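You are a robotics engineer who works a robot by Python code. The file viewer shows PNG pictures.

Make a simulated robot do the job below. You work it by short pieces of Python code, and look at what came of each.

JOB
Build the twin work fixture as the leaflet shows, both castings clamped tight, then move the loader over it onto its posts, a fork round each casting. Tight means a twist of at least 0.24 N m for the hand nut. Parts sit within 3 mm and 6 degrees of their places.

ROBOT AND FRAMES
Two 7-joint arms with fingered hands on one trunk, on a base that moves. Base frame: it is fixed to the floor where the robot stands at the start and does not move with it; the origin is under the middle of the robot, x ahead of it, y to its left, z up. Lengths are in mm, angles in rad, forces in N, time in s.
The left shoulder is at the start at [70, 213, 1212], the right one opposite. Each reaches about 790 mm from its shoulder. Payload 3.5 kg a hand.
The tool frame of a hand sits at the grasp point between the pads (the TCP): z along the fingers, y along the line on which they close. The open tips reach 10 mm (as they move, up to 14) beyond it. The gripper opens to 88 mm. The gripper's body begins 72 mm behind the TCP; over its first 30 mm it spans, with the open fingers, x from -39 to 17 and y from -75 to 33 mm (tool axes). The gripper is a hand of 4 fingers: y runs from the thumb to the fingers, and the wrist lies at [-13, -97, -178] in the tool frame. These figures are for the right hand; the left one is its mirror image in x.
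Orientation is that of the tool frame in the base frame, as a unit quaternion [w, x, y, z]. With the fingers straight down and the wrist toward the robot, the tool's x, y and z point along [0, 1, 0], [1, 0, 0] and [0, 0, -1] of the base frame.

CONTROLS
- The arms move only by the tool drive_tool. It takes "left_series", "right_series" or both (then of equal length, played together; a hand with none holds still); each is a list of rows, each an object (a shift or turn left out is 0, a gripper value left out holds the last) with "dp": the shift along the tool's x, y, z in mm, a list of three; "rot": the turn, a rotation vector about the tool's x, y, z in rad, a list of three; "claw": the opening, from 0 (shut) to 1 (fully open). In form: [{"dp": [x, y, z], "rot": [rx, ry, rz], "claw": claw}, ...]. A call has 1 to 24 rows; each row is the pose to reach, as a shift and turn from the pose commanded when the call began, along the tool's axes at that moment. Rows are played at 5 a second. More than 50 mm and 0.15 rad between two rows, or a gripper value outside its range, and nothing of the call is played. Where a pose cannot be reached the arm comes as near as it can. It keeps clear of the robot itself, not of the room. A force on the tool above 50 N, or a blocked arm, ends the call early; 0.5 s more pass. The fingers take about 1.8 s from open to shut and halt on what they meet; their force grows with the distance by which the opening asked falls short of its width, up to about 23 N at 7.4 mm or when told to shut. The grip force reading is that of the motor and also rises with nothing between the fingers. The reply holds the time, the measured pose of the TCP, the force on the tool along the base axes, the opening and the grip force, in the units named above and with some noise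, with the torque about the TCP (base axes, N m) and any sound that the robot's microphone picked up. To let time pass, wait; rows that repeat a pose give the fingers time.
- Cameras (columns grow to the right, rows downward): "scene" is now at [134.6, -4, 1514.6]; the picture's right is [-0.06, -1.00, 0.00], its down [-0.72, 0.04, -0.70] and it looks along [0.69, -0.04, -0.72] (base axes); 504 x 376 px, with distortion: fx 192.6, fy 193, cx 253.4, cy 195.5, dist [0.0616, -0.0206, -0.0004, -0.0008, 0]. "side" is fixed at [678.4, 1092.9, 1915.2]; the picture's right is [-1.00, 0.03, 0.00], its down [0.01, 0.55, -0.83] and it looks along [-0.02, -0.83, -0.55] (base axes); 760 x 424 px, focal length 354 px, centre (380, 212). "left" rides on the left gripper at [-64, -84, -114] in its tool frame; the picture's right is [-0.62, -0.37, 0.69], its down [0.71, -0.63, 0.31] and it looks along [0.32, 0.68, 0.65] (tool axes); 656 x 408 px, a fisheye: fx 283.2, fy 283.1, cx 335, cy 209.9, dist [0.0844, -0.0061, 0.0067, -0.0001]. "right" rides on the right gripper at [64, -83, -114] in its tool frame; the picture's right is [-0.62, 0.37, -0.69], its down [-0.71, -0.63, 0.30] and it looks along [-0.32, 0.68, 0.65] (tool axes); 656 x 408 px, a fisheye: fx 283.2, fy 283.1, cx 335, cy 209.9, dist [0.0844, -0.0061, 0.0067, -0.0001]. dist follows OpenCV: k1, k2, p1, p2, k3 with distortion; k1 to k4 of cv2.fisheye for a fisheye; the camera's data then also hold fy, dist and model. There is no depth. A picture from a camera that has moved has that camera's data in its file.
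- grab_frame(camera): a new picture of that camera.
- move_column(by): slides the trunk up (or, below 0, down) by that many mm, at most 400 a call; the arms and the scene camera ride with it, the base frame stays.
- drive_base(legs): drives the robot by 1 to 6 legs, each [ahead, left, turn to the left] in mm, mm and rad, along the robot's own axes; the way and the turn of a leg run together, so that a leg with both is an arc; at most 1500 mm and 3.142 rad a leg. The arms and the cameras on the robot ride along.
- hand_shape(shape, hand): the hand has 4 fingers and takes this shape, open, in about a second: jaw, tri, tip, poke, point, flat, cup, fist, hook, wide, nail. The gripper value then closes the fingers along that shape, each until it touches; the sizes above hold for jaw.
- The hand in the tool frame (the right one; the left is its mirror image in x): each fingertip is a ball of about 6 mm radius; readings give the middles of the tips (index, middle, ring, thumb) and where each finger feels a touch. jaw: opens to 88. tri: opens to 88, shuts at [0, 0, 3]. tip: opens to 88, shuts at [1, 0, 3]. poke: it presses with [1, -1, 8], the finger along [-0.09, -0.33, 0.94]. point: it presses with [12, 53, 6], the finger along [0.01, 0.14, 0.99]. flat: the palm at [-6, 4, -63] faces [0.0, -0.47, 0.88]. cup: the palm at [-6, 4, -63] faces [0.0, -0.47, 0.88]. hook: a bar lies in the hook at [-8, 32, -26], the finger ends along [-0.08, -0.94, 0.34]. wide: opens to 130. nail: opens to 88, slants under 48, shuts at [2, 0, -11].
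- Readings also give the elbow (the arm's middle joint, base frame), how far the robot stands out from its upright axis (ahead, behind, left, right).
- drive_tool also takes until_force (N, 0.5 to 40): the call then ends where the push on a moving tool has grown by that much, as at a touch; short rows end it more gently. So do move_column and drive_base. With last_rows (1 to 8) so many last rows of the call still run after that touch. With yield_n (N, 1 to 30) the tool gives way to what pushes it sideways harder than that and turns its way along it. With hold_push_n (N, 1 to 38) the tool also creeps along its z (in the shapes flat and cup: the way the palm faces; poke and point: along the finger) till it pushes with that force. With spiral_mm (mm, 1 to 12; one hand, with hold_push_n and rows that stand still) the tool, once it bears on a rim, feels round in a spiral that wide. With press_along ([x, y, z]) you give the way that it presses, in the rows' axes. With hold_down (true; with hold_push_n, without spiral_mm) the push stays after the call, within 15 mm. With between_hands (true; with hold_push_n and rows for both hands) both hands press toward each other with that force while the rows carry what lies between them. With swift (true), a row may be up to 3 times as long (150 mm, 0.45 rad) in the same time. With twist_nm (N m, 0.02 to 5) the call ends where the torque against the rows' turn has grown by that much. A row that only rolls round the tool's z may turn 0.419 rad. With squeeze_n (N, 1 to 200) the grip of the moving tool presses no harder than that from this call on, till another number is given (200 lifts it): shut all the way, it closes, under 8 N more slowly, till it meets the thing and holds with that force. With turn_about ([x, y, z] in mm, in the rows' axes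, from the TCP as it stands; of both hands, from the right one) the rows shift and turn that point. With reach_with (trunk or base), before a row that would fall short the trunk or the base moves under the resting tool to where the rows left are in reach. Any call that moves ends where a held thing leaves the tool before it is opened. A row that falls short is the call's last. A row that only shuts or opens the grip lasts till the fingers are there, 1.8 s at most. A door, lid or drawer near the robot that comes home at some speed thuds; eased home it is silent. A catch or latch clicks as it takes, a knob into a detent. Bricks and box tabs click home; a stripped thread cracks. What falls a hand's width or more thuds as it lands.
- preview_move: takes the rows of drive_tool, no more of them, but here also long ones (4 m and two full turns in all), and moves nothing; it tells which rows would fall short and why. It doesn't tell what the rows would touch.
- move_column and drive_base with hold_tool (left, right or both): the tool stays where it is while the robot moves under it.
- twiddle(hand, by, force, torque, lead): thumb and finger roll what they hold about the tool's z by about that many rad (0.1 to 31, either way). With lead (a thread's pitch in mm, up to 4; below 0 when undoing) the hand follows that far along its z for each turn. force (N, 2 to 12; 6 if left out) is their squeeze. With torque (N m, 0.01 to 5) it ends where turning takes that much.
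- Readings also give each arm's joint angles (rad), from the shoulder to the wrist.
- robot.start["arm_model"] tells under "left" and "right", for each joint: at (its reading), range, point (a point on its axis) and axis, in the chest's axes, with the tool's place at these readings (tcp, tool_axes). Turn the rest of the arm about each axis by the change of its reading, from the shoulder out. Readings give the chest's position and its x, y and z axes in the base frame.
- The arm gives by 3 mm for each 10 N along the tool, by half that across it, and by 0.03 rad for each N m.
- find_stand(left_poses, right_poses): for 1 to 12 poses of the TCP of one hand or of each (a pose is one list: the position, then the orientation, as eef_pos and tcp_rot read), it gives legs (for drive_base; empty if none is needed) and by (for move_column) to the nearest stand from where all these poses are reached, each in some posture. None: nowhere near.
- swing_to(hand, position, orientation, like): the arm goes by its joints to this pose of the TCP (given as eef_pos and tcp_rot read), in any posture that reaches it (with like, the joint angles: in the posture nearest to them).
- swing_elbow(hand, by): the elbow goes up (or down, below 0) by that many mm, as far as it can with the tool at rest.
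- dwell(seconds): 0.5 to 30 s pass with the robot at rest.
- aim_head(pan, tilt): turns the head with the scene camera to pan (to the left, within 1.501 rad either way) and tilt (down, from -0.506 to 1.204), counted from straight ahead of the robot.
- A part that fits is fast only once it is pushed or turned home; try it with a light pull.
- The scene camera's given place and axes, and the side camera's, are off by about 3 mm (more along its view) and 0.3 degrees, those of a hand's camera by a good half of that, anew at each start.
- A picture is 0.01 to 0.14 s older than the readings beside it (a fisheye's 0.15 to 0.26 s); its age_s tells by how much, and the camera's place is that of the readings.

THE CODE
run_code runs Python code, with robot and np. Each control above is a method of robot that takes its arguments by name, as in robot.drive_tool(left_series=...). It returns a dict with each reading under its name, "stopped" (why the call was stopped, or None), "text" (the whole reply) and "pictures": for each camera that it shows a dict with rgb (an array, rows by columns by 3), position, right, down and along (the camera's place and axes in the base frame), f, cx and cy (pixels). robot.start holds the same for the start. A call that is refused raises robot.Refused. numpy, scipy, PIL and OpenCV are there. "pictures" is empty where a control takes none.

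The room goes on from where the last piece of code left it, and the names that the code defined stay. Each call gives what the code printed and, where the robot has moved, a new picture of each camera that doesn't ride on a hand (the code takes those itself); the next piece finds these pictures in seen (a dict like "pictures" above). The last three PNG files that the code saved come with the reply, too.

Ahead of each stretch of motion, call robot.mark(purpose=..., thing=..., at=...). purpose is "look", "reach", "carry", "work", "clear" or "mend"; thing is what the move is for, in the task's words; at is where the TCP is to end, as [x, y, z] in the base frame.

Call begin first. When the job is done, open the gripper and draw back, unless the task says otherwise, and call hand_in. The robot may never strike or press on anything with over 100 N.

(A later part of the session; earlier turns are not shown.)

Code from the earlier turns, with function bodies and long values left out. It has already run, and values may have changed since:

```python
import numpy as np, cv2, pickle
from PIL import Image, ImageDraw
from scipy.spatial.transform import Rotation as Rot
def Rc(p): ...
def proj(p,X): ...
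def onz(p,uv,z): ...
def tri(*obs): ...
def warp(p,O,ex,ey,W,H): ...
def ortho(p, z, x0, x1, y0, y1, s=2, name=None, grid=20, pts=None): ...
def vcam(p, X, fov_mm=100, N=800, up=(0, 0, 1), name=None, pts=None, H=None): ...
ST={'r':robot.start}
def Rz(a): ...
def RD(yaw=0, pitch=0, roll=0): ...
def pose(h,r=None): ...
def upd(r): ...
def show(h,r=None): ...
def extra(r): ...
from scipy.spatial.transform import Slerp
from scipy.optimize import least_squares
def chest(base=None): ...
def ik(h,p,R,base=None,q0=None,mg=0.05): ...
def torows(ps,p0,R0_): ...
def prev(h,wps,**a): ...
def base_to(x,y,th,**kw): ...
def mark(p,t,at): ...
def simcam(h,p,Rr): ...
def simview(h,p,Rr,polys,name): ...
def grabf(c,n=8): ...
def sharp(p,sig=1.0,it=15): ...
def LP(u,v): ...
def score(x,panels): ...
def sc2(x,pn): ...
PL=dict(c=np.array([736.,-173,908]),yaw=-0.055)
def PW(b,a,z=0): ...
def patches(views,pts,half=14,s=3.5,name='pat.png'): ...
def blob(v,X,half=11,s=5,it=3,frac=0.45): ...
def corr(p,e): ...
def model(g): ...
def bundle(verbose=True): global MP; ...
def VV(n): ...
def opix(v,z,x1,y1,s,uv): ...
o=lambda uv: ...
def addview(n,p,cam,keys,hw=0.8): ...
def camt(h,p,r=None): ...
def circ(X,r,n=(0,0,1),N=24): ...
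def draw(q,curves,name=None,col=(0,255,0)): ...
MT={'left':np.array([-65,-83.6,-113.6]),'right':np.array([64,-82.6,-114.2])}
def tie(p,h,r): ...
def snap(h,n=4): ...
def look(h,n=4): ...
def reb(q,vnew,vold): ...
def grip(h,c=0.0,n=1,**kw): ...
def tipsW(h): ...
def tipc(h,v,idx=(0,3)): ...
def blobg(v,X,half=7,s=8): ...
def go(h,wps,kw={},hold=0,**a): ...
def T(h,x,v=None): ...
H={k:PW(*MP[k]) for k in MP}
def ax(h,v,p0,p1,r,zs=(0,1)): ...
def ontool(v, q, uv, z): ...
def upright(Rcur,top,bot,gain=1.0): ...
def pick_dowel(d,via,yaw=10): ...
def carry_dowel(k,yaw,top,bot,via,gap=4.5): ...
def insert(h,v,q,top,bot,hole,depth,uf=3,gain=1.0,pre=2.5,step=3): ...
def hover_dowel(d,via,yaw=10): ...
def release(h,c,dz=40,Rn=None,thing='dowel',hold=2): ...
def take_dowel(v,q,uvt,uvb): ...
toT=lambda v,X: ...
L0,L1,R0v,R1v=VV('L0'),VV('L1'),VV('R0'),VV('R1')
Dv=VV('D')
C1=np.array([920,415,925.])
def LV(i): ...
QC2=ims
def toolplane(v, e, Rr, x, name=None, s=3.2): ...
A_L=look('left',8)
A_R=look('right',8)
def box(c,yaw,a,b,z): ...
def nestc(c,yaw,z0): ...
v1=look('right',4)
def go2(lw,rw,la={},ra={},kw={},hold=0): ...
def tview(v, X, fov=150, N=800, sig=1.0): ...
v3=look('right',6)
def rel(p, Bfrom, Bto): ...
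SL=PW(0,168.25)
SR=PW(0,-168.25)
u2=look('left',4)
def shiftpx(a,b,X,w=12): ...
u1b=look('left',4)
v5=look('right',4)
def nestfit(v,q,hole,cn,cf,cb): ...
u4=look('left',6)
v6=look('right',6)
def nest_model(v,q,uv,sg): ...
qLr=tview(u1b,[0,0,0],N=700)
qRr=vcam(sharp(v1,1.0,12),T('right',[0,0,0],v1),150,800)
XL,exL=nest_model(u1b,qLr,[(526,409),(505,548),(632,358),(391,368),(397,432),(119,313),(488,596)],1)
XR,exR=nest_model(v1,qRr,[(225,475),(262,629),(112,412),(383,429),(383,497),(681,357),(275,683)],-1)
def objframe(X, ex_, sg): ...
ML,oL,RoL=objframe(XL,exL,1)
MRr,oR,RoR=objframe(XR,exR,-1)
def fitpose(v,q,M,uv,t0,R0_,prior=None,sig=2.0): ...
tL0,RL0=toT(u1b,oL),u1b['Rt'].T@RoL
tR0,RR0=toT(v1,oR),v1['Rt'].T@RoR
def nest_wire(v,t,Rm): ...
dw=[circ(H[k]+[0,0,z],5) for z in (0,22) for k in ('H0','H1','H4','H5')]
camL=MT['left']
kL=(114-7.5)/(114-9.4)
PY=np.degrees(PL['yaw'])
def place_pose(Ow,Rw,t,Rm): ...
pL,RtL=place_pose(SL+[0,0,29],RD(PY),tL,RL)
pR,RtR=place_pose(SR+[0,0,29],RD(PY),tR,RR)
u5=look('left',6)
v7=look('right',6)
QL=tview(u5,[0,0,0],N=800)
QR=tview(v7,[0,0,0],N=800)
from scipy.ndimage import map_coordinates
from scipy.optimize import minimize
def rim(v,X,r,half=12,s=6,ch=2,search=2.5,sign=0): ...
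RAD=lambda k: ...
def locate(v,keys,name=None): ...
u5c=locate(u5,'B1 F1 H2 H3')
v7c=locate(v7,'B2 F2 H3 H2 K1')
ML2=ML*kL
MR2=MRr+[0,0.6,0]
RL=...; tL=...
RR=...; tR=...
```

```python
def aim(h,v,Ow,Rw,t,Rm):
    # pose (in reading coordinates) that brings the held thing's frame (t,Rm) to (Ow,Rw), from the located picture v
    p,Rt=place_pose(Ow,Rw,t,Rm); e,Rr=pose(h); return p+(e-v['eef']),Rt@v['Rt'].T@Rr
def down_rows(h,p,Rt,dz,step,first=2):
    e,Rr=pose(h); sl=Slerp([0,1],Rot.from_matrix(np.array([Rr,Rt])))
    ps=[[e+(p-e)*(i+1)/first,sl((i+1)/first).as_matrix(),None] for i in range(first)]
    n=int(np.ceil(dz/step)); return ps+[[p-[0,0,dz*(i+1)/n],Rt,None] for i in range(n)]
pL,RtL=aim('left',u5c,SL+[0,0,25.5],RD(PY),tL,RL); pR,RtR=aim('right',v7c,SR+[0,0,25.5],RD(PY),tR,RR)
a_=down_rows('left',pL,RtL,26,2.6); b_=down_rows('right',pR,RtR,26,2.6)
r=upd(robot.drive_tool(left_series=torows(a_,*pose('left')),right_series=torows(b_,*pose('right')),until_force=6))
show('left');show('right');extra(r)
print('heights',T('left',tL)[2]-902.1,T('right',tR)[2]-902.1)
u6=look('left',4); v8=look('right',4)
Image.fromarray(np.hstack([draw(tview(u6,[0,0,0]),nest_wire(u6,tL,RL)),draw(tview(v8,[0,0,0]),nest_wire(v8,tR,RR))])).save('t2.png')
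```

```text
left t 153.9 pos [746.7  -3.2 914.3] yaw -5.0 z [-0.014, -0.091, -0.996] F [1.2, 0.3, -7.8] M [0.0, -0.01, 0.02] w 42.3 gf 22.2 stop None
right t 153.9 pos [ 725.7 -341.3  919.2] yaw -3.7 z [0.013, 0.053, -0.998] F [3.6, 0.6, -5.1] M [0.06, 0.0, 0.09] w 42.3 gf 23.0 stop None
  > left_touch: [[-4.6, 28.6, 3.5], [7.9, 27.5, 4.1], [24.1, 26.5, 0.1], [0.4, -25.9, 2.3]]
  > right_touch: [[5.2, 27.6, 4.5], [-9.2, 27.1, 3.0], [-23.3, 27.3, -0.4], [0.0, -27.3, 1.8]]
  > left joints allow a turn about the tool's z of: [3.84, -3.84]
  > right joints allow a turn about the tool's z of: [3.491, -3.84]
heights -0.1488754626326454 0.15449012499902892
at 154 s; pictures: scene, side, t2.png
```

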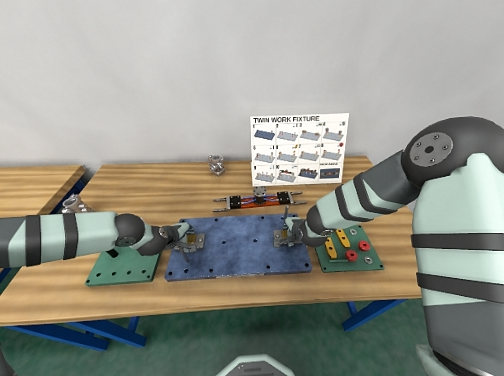

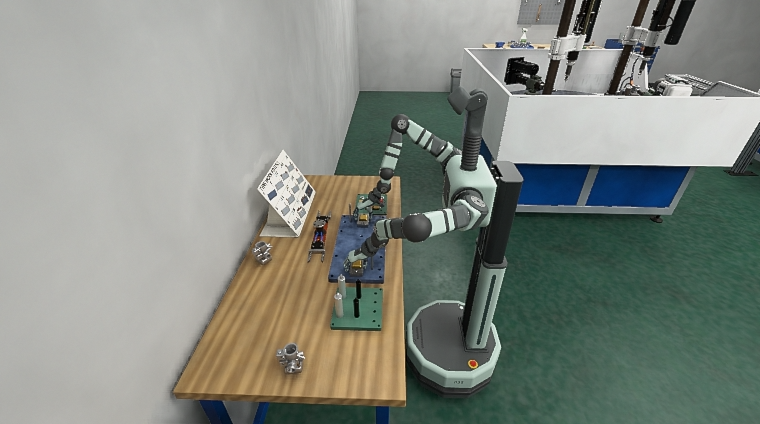

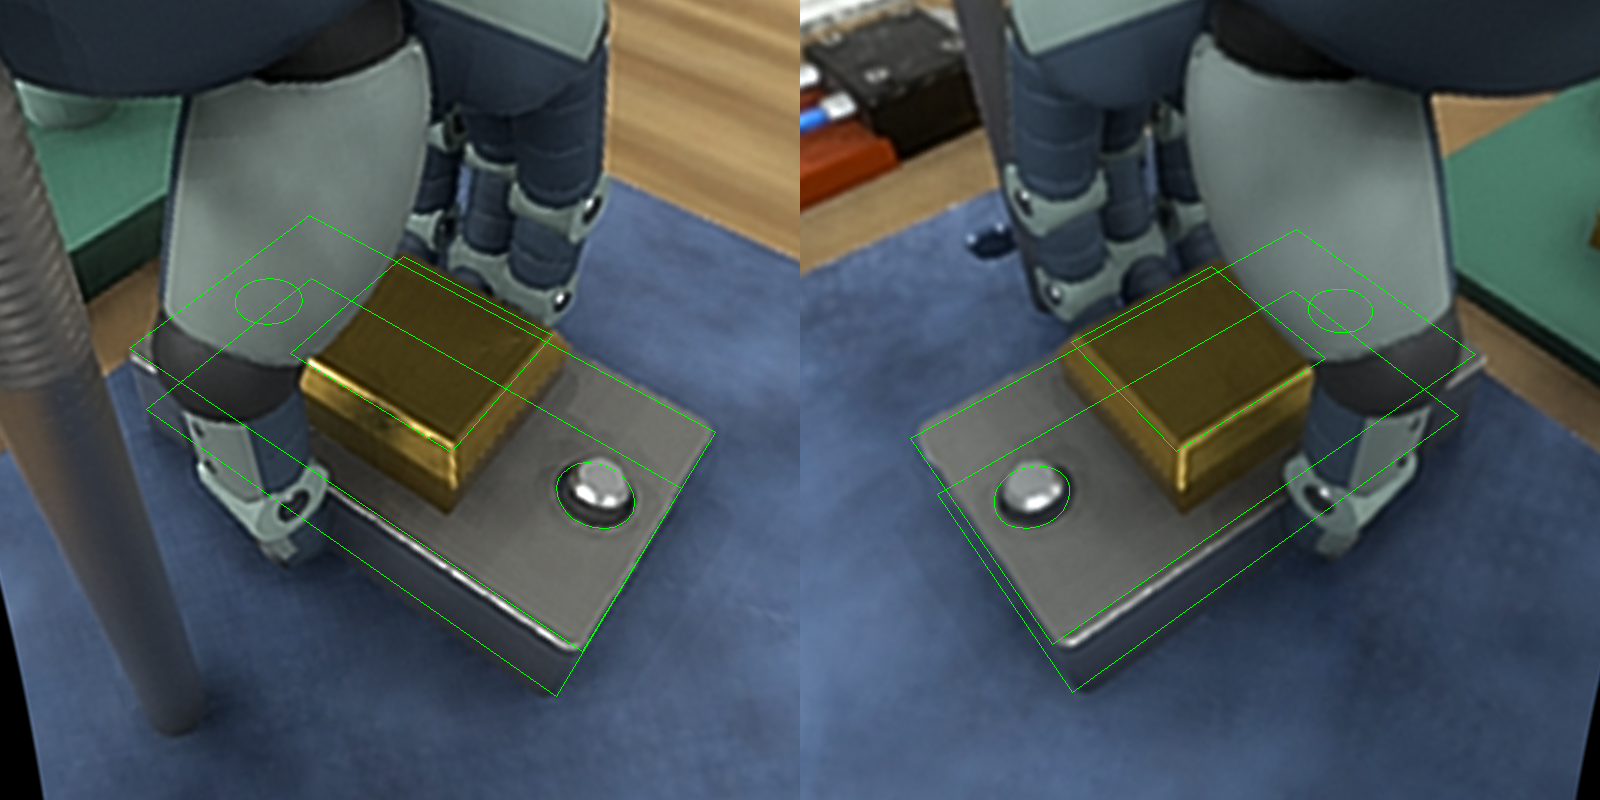

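```python
el,_=pose('left'); er,_=pose('right')
go2([(el+[0,0,-2.5],None)],[(er+[0,0,-1.8],None)],la=dict(step=2),ra=dict(step=2),kw=dict(until_force=10))
mark('clear','nests',el)
r=upd(robot.drive_tool(left_series=[{'claw':0.70}],right_series=[{'claw':0.70}])); show('left'); show('right'); extra(r)
u6=look('left',4); v8=look('right',4)
Image.fromarray(np.hstack([tview(u6,[0,0,0])['rgb'],tview(v8,[0,0,0])['rgb']])).save('t2.png')
ims=[vcam(sharp(x,0.8,10),[922,412,935],120,760) for x in (A_L,u2)]; QC1=ims
Image.fromarray(np.hstack([x['rgb'] for x in ims])).save('t.png')
ims=[vcam(sharp(x,s_,10),[1143,-92,930],120,520) for x,s_ in ((A_R,1),(v3,1),(v5,1),(u5,.8),(LV(12),.8),(u4,.8))]; QC2b=ims
Image.fromarray(np.vstack([np.hstack([x['rgb'] for x in ims[:3]]),np.hstack([x['rgb'] for x in ims[3:]])])).save('t3.png')
```

```text
left t 154.6 pos [746.6  -3.3 913.9] yaw -5.0 z [-0.011, -0.091, -0.996] F [0.0, 0.6, -1.8] M [0.05, -0.1, 0.0] w 42.3 gf 22.7 stop None
right t 154.6 pos [ 725.7 -341.5  918.7] yaw -3.7 z [0.016, 0.053, -0.998] F [3.8, 0.0, -4.9] M [0.02, 0.06, 0.1] w 42.3 gf 23.1 stop None
  > left_touch: [[-5.3, 27.7, 3.0], [8.9, 27.9, 4.8], [24.4, 27.2, 0.7], [-0.6, -25.7, 2.3]]
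  > right_touch: [[4.8, 28.2, 3.8], [-9.9, 26.6, 2.9], [-23.1, 26.9, 0.8], [0.3, -26.5, 1.9]]
  > left joints allow a turn about the tool's z of: [3.84, -3.84]
  > right joints allow a turn about the tool's z of: [3.491, -3.84]
left t 157.6 pos [746.8  -3.2 914.4] yaw -5.0 z [-0.011, -0.091, -0.996] F [-0.7, -0.4, 0.3] M [0.01, -0.01, 0.0] w 62.3 gf 0.1 stop None
right t 157.6 pos [ 726.3 -342.2  917.7] yaw -3.7 z [0.013, 0.053, -0.998] F [-0.5, -1.0, 0.8] M [0.03, 0.03, 0.02] w 64.1 gf 0.1 stop None
  > left joints allow a turn about the tool's z of: [3.84, -3.84]
  > right joints allow a turn about the tool's z of: [3.491, -3.84]
at 158 s; pictures: scene, side, t2.png, t.png, t3.png
```

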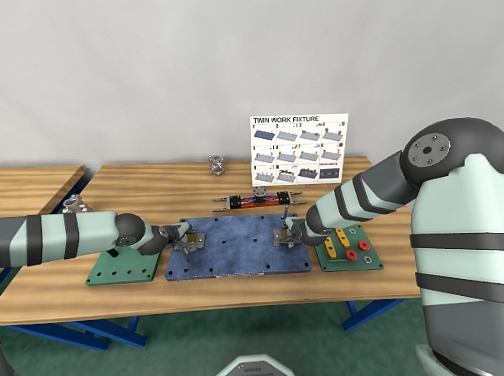

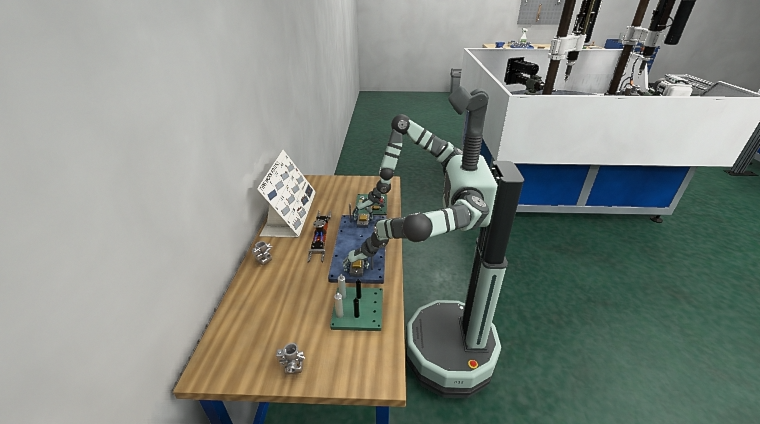

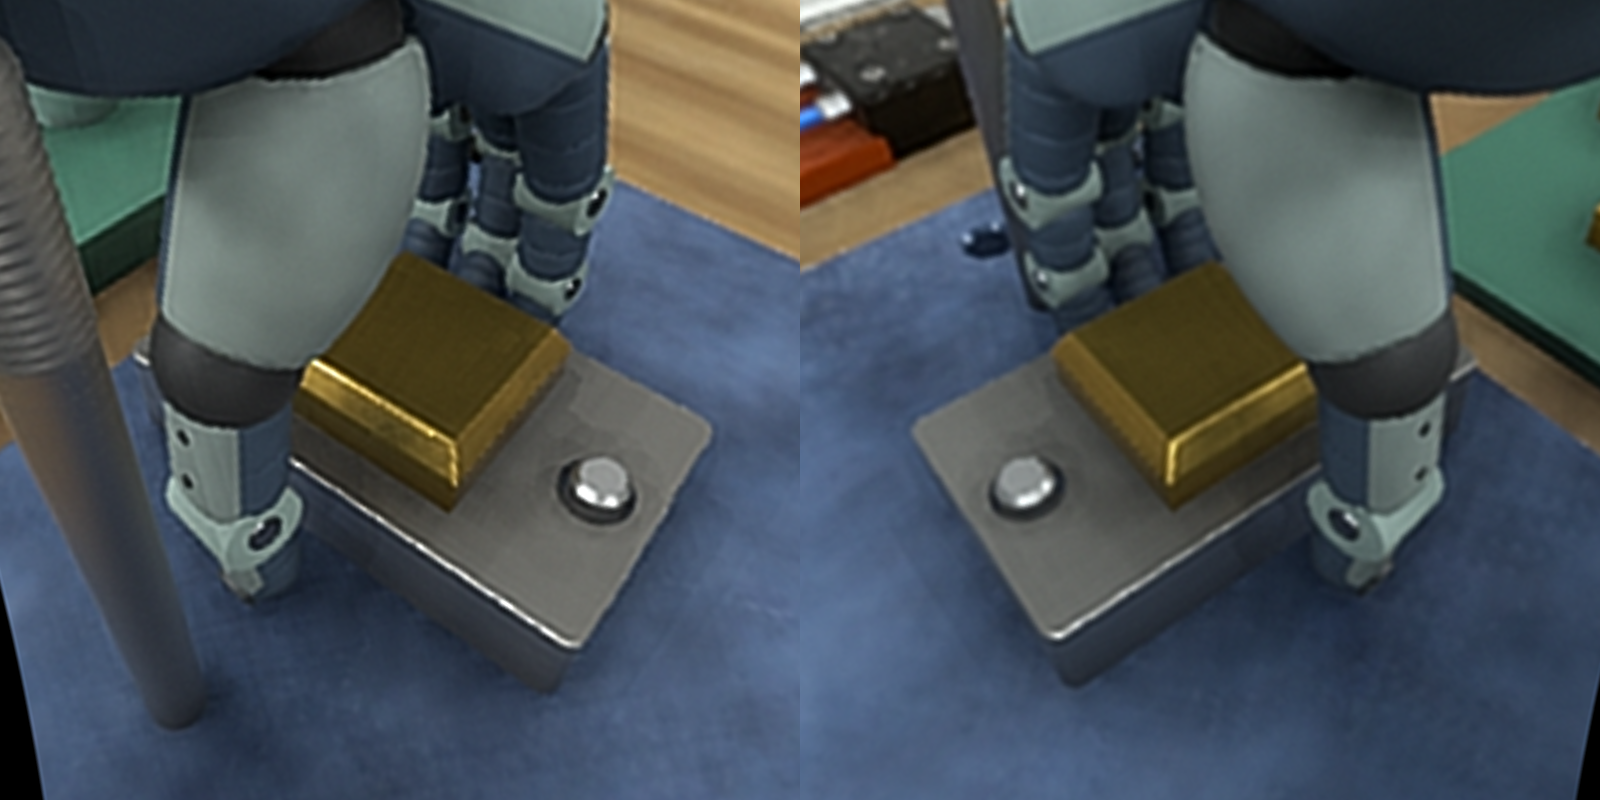

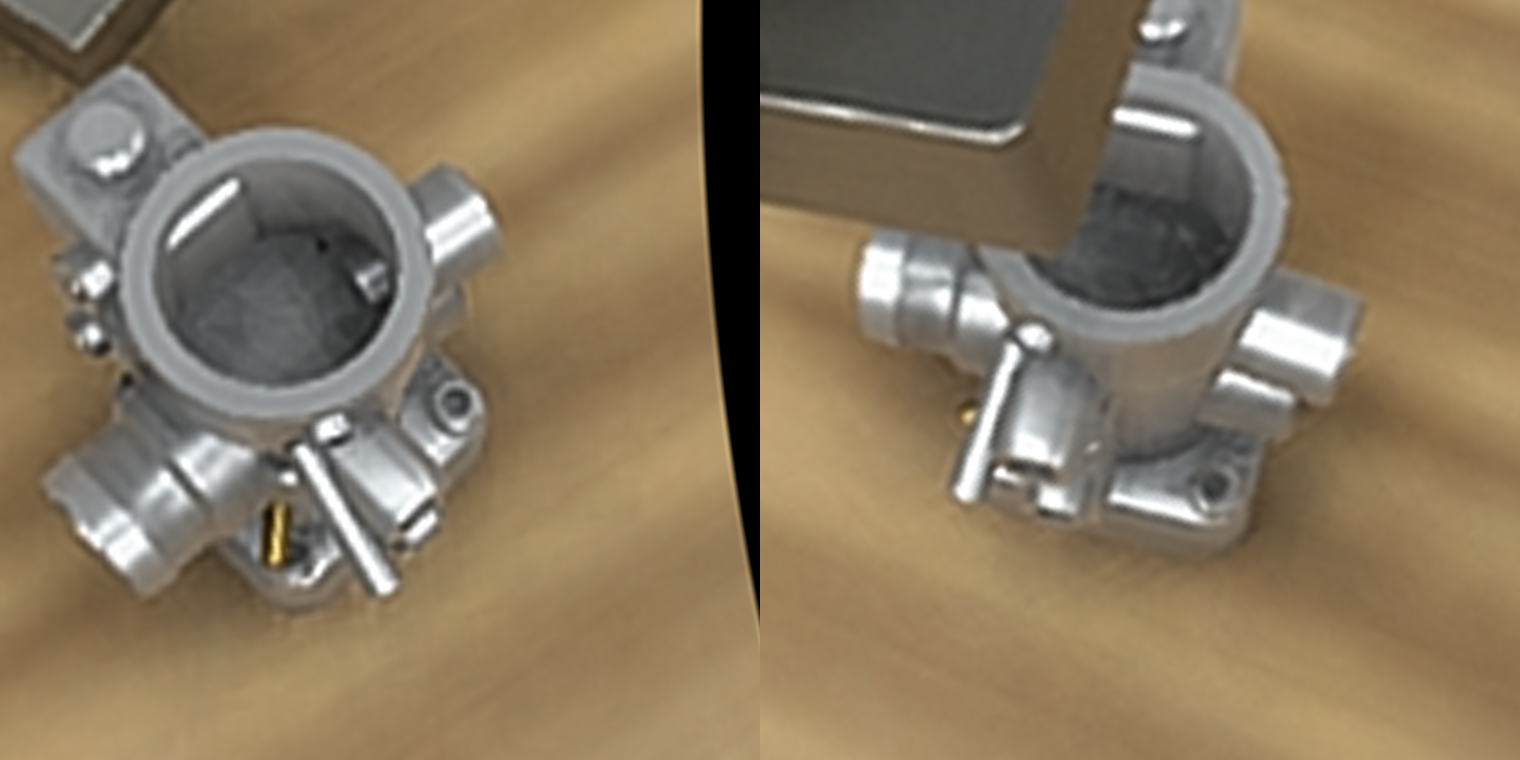

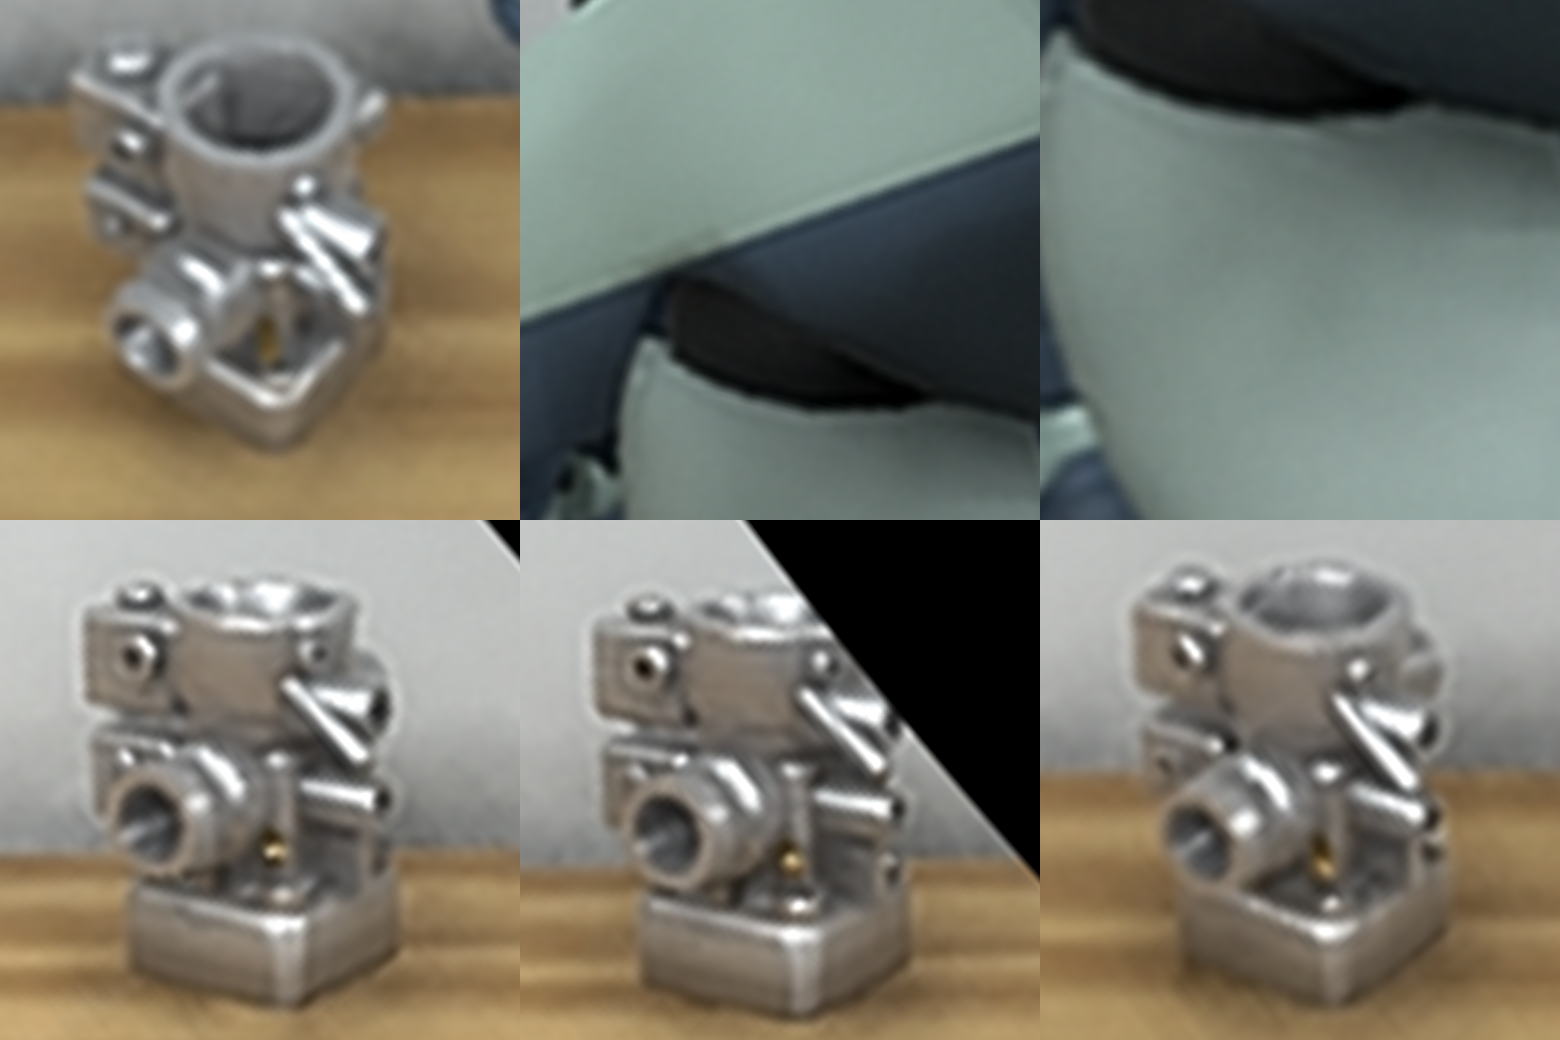

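```python
qL0=vcam(L0,C1,130,520); qD=vcam(Dv,C1,130,520); q28=vcam(LV(28),C1,130,520)
print('C1 rim',tri((QC1[0],(277,272)),(QC1[1],(377,203)),(qL0,(268,85)),(qD,(208,143)),(q28,(290,86))))
print('C1 screw',tri((QC1[0],(108,133)),(QC1[1],(402,12)),(qL0,(285,18)),(qD,(68,140))))
print('C1 bolt',tri((QC1[0],(455,403)),(QC1[1],(455,487))))
print('C2 rim',tri((QC2b[0],(256,97)),(QC2b[3],(263,83)),(QC2b[5],(280,84)),(QC2[1],(272,92)),(QC2[2],(293,100)),(QC2[5],(233,100))))
print('C2 screw',tri((QC2b[0],(127,52)),(QC2b[3],(139,70)),(QC2b[5],(150,56)),(QC2[1],(145,62)),(QC2[2],(218,35))))
print('C2 port',tri((QC2b[0],(146,340)),(QC2b[3],(146,310)),(QC2b[5],(160,325)),(QC2[1],(180,322)),(QC2[2],(136,280)),(QC2[5],(318,322))))
print('C2 base corner bottom',tri((QC2b[0],(275,447)),(QC2b[3],(288,483)),(QC2b[5],(292,484)),(QC2[1],(300,434)),(QC2[2],(255,447))))
print('C2 base corner top',tri((QC2b[0],(276,405)),(QC2b[3],(283,400)),(QC2b[5],(288,412)),(QC2[1],(306,378)),(QC2[2],(252,388))))
print('C2 lever end',tri((QC2b[0],(358,305)),(QC2b[3],(362,237)),(QC2b[5],(372,263)),(QC2[1],(378,262)),(QC2[2],(300,293))))
print('C2 side screw',tri((QC2b[0],(304,187)),(QC2b[3],(320,133)),(QC2b[5],(318,150)),(QC2[1],(324,158)),(QC2[2],(293,168))))
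i1=ortho(A_L,971,860,980,350,480,6,grid=10); i2=ortho(A_R,971,1085,1205,-150,-20,6,grid=10)
Image.fromarray(np.hstack([i1,i2])).save('t.png')
```

```text
C1 rim (array([934.71, 417.63, 967.59]), [2.7, 0.8, 0.5, 2.5, 1.4])
C1 screw (array([967.38, 425.22, 965.85]), [1.8, 0.7, 0.6, 1.2])
C1 bolt (array([919.55, 397.19, 900.56]), [0.2, 0.2])
C2 rim (array([1154.38,  -94.56,  969.23]), [2.7, 0.9, 2.7, 0.5, 0.9, 0.4])
C2 screw (array([1172.75,  -66.28,  969.42]), [1.8, 0.8, 1.9, 0.6, 0.2])
C2 port (array([1121.91,  -66.39,  927.05]), [2.1, 2.5, 2.5, 1.3, 0.6, 2.3])
C2 base corner bottom (array([1125.45,  -96.62,  881.09]), [2.4, 0.7, 1.9, 0.7, 0.5])
C2 base corner top (array([1123.22,  -96.26,  901.95]), [2.3, 0.9, 1.3, 1.4, 1.0])
C2 lever end (array([1117.46, -112.88,  941.75]), [1.6, 0.6, 2.0, 1.0, 1.0])
C2 side screw (array([1135.28, -103.29,  961.68]), [2.4, 1.6, 1.3, 0.8, 0.9])
at 158 s; pictures: t.png
```

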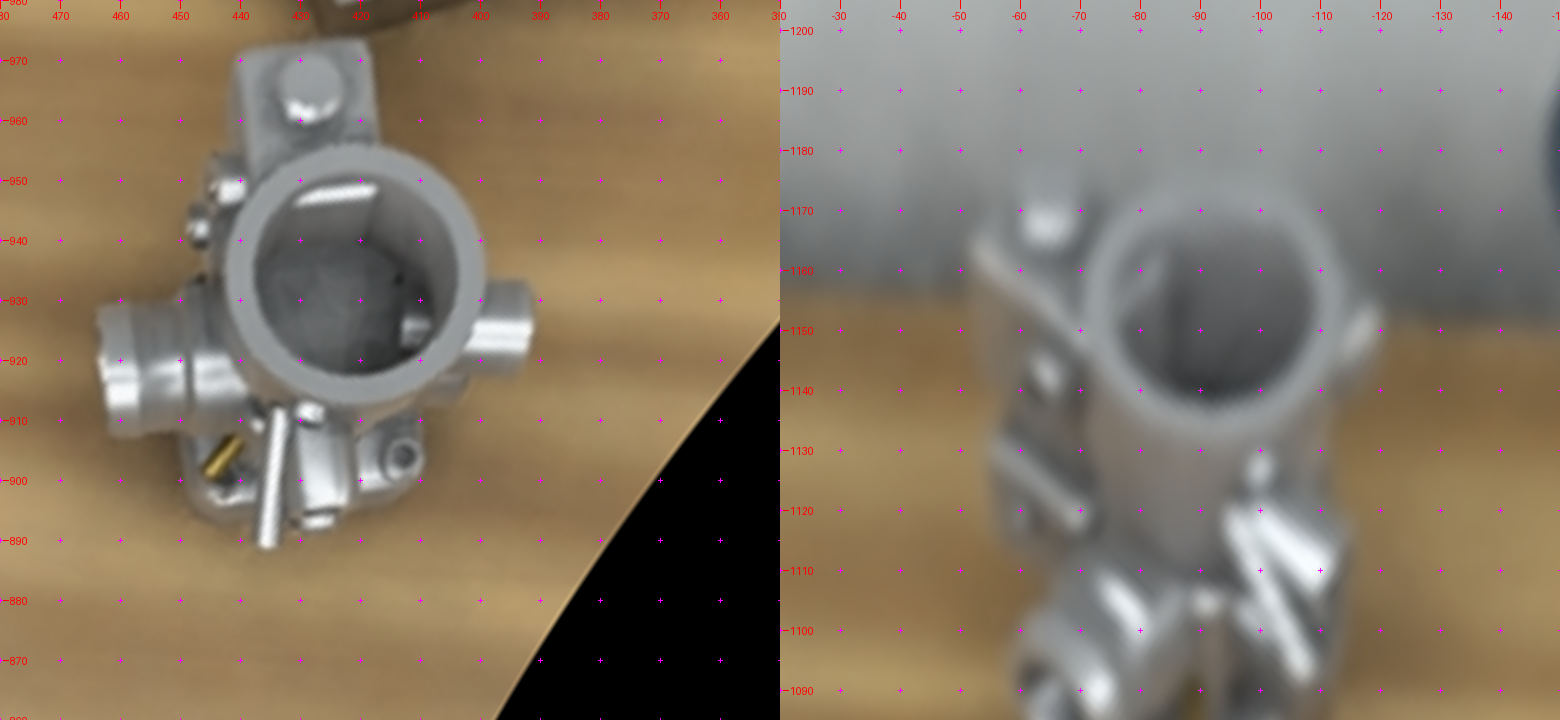

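```python
CA={'C1':(np.array([934.3,416.5,968]),6.5),'C2':(np.array([1155,-95.5,968.5]),49.5)}
for B in [(420,215,0.08),(400,215,0.15),(380,230,0.2)]:
    for z in (964,1060): print(B,ik('right',[934,416,z],RD(97),B,q0=[1.9,0,0.9,1.1,0.3,0.5,-1.4]))
for B in [(445,-140,-0.06),(455,-170,-0.06)]:
    for z in (964,1060): print(B,ik('left',[1155,-95,z],RD(-25),B,q0=[1.9,0.1,0.7,1.0,0.5,0,-0.3]))
el,_=pose('left'); er,_=pose('right'); mark('clear','nests',[770,0,1115])
go2([(el+[2,-4,60],RD(-4)),(el+[8,-4,125],RD(-4)),([770,10,1115],RD(-10))],[(er+[-2,0,60],RD(-3)),(er+[-10,0,125],RD(0)),([720,-300,1115],RD(30))],la=dict(step=36),ra=dict(step=36),hold=2)
u7=look('left',6); v9=look('right',6)
Image.fromarray(np.hstack([draw(vcam(sharp(u7,.8,8),SL+[0,0,15],140,800),nestc(SL,PY,902.1)),draw(vcam(sharp(v9,1,10),SR+[0,0,15],140,800),nestc(SR,PY,902.1))])).save('t.png')
```

```text
(420, 215, 0.08) (array([ 1.76, -0.23,  0.89,  0.86,  0.29, -0.73, -1.49]), 0.0, array([ 776.24,  118.  , 1248.55]))
(420, 215, 0.08) (array([ 1.95, -0.2 ,  0.95,  0.89,  0.34, -0.85, -1.42]), 0.0, array([ 765.65,  111.6 , 1303.27]))
(400, 215, 0.15) (array([ 1.76, -0.15,  0.87,  0.85,  0.28, -0.74, -1.5 ]), 0.0, array([ 771.83,  121.46, 1247.71]))
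(400, 215, 0.15) (array([ 1.95, -0.13,  0.92,  0.88,  0.34, -0.87, -1.43]), 0.0, array([ 761.41,  115.21, 1302.24]))
(380, 230, 0.2) (array([ 1.76, -0.05,  0.85,  0.88,  0.27, -0.76, -1.52]), 0.0, array([ 766.56,  127.62, 1250.02]))
(380, 230, 0.2) (array([ 1.95, -0.04,  0.89,  0.91,  0.33, -0.88, -1.46]), 0.0, array([ 755.62,  121.49, 1304.18]))
(445, -140, -0.06) (array([ 1.8 ,  0.03,  0.55,  0.79,  0.3 , -0.39, -0.65]), 0.0, array([ 816.82,   44.39, 1255.31]))
(445, -140, -0.06) (array([ 1.98,  0.03,  0.56,  0.82,  0.38, -0.53, -0.64]), 0.0, array([ 803.74,   45.29, 1308.9 ]))
(455, -170, -0.06) (array([ 1.86,  0.13,  0.56,  0.95,  0.29, -0.32, -0.69]), 0.0, array([ 824.69,   44.25, 1272.16]))
(455, -170, -0.06) (array([ 2.04,  0.14,  0.58,  0.97,  0.38, -0.47, -0.68]), 0.0, array([ 808.56,   45.6 , 1324.67]))
left t 160.3 pos [ 770.8    9.5 1110.8] yaw -10.1 z [-0.005, 0.006, -1.0] F [0.4, -0.6, 0.2] M [0.01, 0.01, 0.0] w 62.3 gf 0.0 stop None
right t 160.3 pos [ 717.6 -299.8 1113.3] yaw 30.0 z [0.004, -0.0, -1.0] F [0.2, -0.8, -0.6] M [0.0, 0.0, -0.01] w 64.1 gf 0.0 stop None
  > left joints allow a turn about the tool's z of: [4.014, -1.92]
  > right joints allow a turn about the tool's z of: [1.571, -3.665]
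at 160 s; pictures: scene, side, t.png
```

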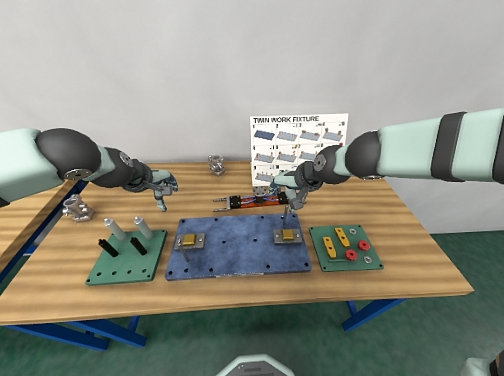

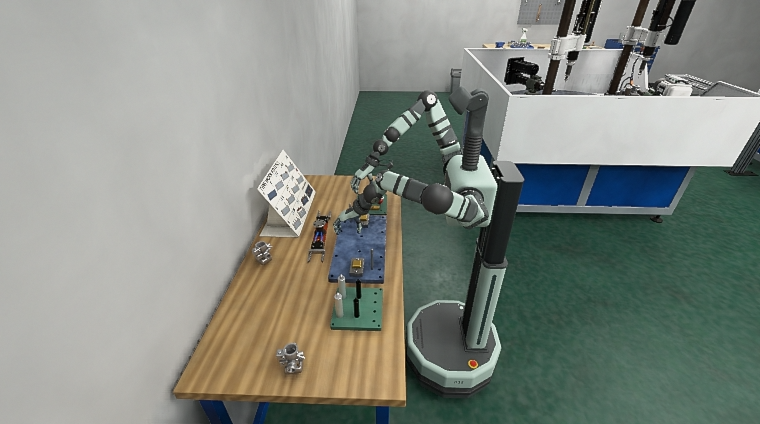

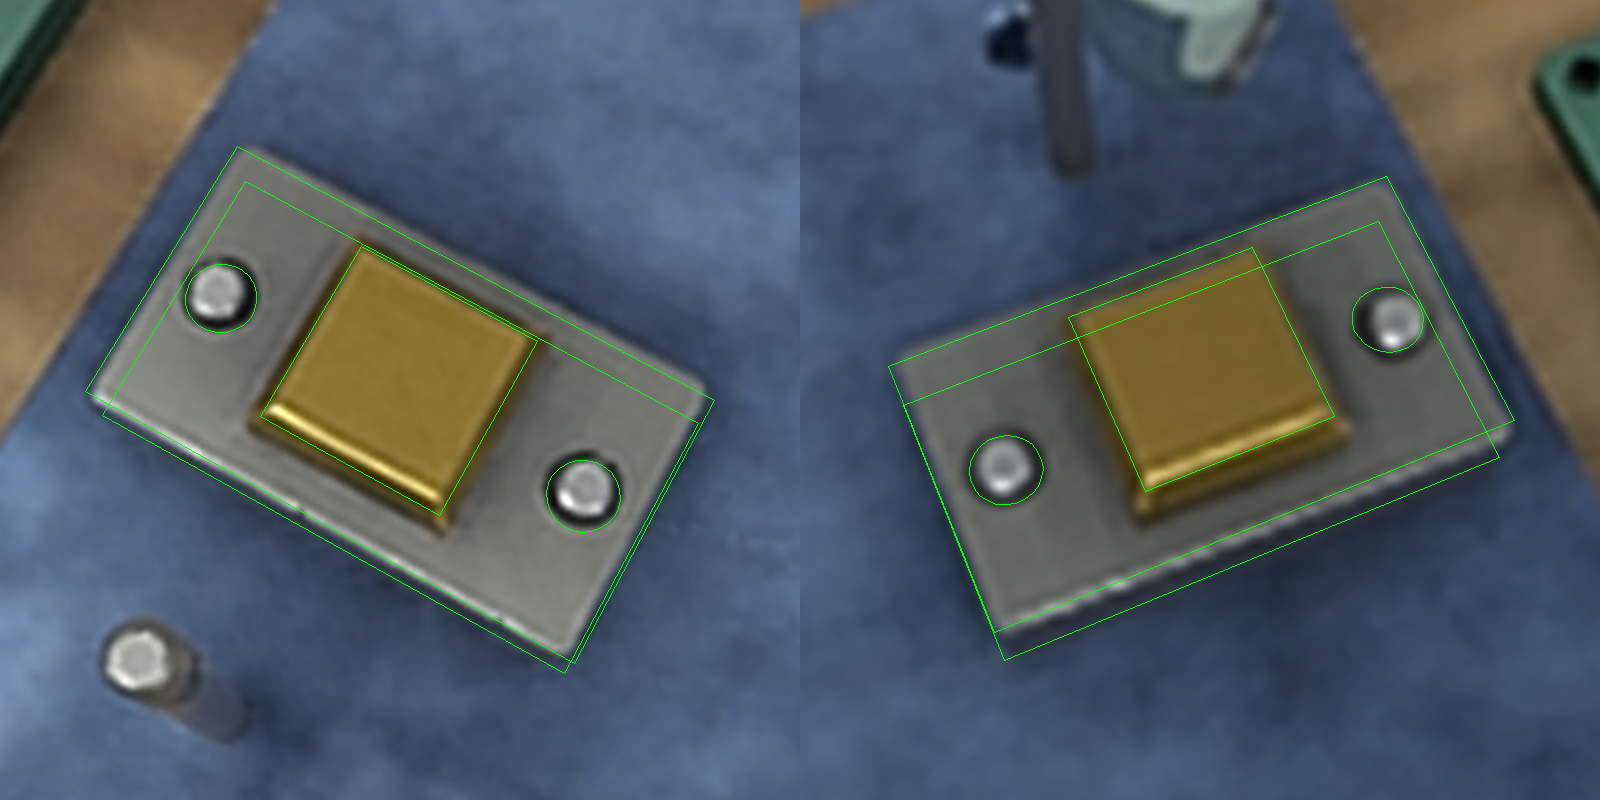

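```python
c,ed=CA['C1']; mark('reach','casting',[c[0],c[1],964])
upd(robot.hand_shape(shape='tri',hand='right'))
base_to(400,215,0.15); show('left'); show('right')
Rt=RD(ed+92)
rw=[([925,330,1085],RD(85)),([c[0],c[1],1040],Rt),([c[0],c[1],1000],Rt)]
lw=[([880,585,1125],RD(0))]
prev('right',rw+[([c[0],c[1],964],Rt)])
go2(lw,rw,ra=dict(step=36,claw=0.78),hold=2)
v=look('right',6); u=look('left',6)
def castc(c,ed,z0=None):
    # rim, ear, base of a casting whose rim middle is c
    Rm=Rz(np.radians(ed)); W=lambda P: np.array(c)+np.asarray(P,float)@Rm.T
    return [circ(c,21.8),circ(c,17),W([[20,-7.5,-5],[40,-7.5,-5],[40,14.5,-5],[16,14.5,-5]]),W([[23.5,23.5,-86],[23.5,-23.5,-86],[-23.5,-23.5,-86],[-23.5,23.5,-86],[23.5,23.5,-86]]),circ(W([0,43,-41]),11,Rm@[0,1,0])]
q=vcam(sharp(v,1,10),c-[0,0,30],140,800); q2=vcam(sharp(u,.8,10),c-[0,0,30],140,800)
Image.fromarray(np.hstack([draw(q,castc(c,ed)),draw(q2,castc(c,ed))])).save('t.png')
```

```text
base [393.5, 209.5, 0.149] None
left t 164.5 pos [ 877.5  499.3 1110.4] yaw 1.8 z [-0.004, 0.001, -1.0] F [0.0, -0.3, 0.4] M [-0.03, -0.01, 0.05] w 62.3 gf 0.0 stop None
right t 164.5 pos [ 892.   187.2 1112. ] yaw 41.7 z [0.003, -0.003, -1.0] F [-0.3, 0.7, 0.0] M [-0.02, 0.03, 0.0] w 87.0 gf 0.0 stop None
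14 every row is in reach
right fingertips at the last pose, as now bent (base frame): [[919.0, 462.0, 962.0], [934.0, 466.0, 961.0], [955.0, 413.0, 1011.0], [940.0, 366.0, 964.0]]
left t 168.6 pos [ 880.9  585.7 1125.8] yaw 0.2 z [0.003, -0.003, -1.0] F [-1.0, -0.7, -0.4] M [0.03, -0.02, 0.05] w 62.3 gf 0.0 stop None
right t 168.6 pos [ 933.9  415.9 1001.2] yaw 98.1 z [-0.0, 0.004, -1.0] F [-1.3, -0.3, -1.1] M [0.01, -0.01, 0.0] w 67.3 gf 0.2 stop None
  > left joints allow a turn about the tool's z of: [2.443, -2.094]
  > right joints allow a turn about the tool's z of: [1.222, -0.349]
at 169 s; pictures: scene, side, t.png
```

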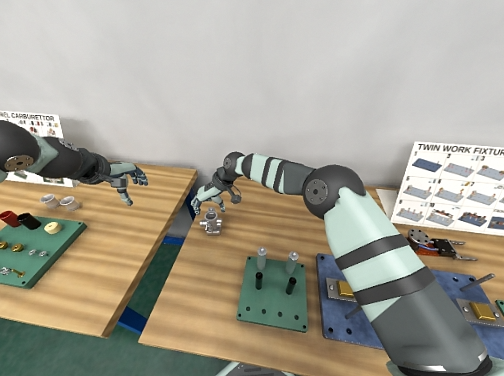

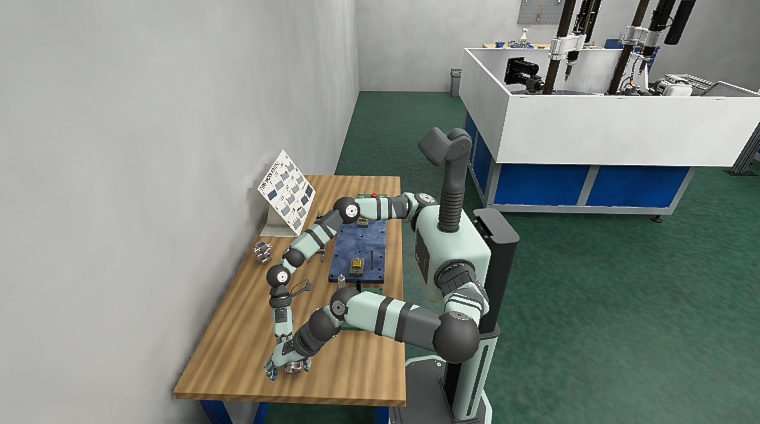

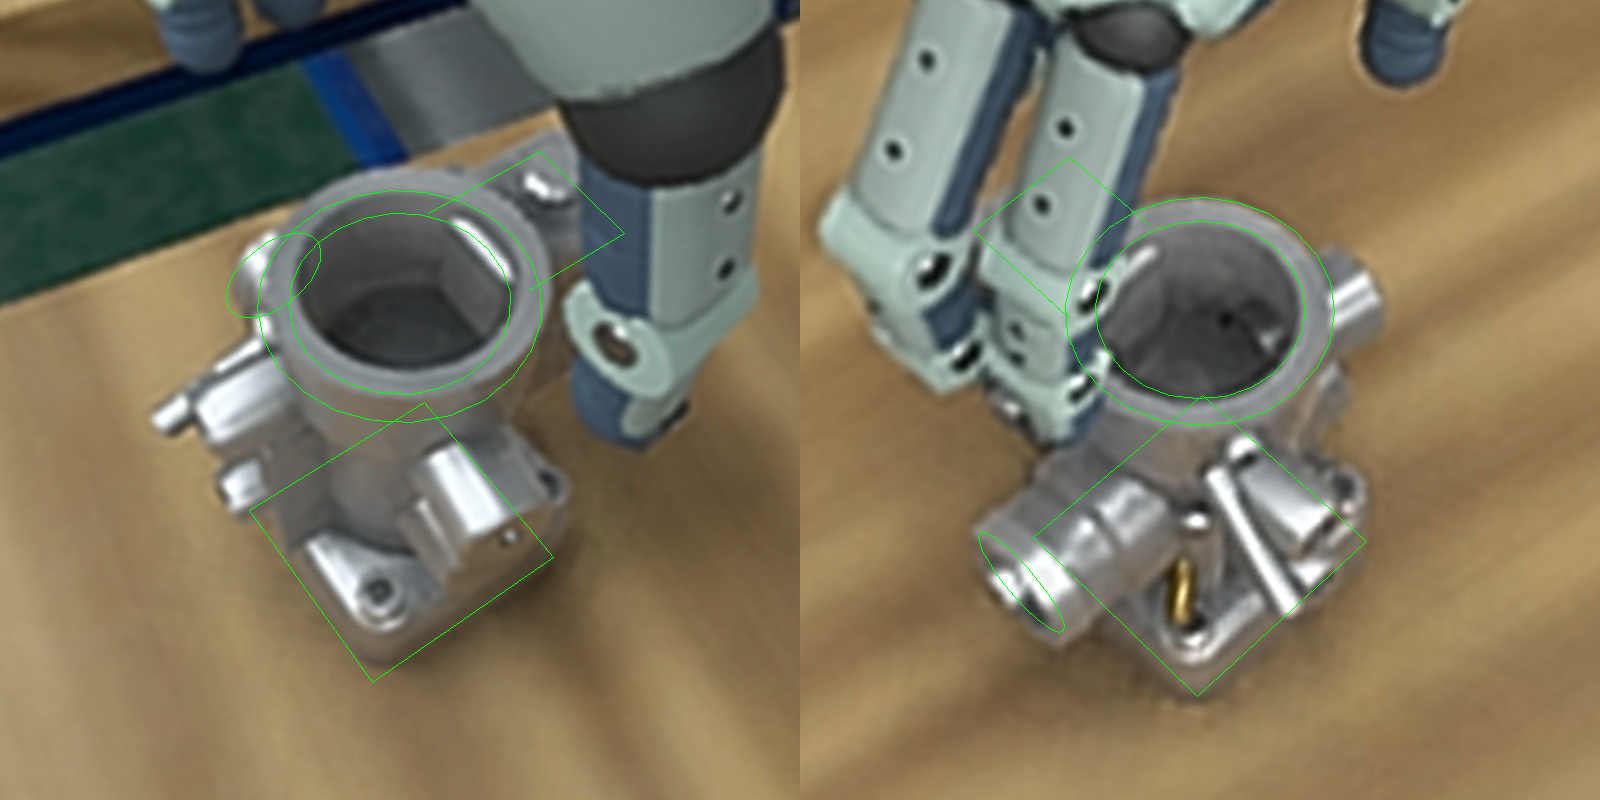

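```python
X,res=tri((q,(409,280)),(q2,(400,312))); print(X,res,tri((q,(379,593)),(q2,(546,492))))
Xr=onz(q,(409,280),X[2]); print(Xr,toT(v,Xr))
e,Rr=pose('right'); g=Xr+Rr@np.array([0,-0.5,4.5])+(e-v['eef'])
go('right',[(g,None)],step=12,kw=dict(until_force=5))
if not ST['r']['stopped']:
    grip('right',0.0,2,squeeze_n=18)
    w1=look('right',6); e,Rr=pose('right'); mark('carry','casting',e+[0,0,22])
    go('right',[(e+[0,0,22],None)],step=10,hold=2); print(ST['r']['right_mean force'])
    w2=look('right',6); ul=look('left',6)
    Image.fromarray(np.hstack([tview(x,[0,0,30],130)['rgb'] for x in (w1,w2)])).save('t2.png')
    _=draw(vcam(sharp(ul,.8,10),T('right',[0,0,30]),140,800),[],'t.png')
```

```text
[934.91 417.48 969.45] [1.8, 1.8] (array([917.41, 396.77, 908.06]), [1.9, 1.9])
[936.79 418.15 969.45] [-3.19  1.73 31.75]
right t 170.4 pos [936.3 415.4 964.6] yaw 98.1 z [-0.0, 0.004, -1.0] F [-0.9, 0.2, 0.2] M [0.01, 0.02, 0.01] w 67.3 gf 0.0 stop None
  > right joints allow a turn about the tool's z of: [1.222, -0.175]
right t 172.7 pos [936.3 415.1 964.6] yaw 98.1 z [-0.0, 0.002, -1.0] F [0.4, 0.3, -0.2] M [0.0, -0.02, -0.01] w 35.6 gf 12.7 stop None
  > right_touch: [[5.6, 20.6, 2.6], [-6.8, 20.2, 3.2], -, [1.0, -20.9, 3.0]]
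  > right joints allow a turn about the tool's z of: [1.222, -0.175]
  tips [[8.5, 24.0, 3.6], [-8.5, 24.1, 3.0], [-21.6, -6.0, -52.6], [-0.2, -24.2, 1.6]]
right t 173.9 pos [936.5 417.1 985.3] yaw 98.1 z [-0.0, 0.004, -1.0] F [0.1, 0.0, -1.6] M [-0.01, 0.02, 0.01] w 34.1 gf 18.4 stop None
  > right_touch: [[6.2, 20.8, 3.6], [-5.7, 20.7, 2.4], -, [0.2, -19.9, 2.1]]
  > right joints allow a turn about the tool's z of: [1.222, -0.175]
[0.4, 0.05, -2.01]
at 174 s; pictures: scene, side, t2.png, t.png
```

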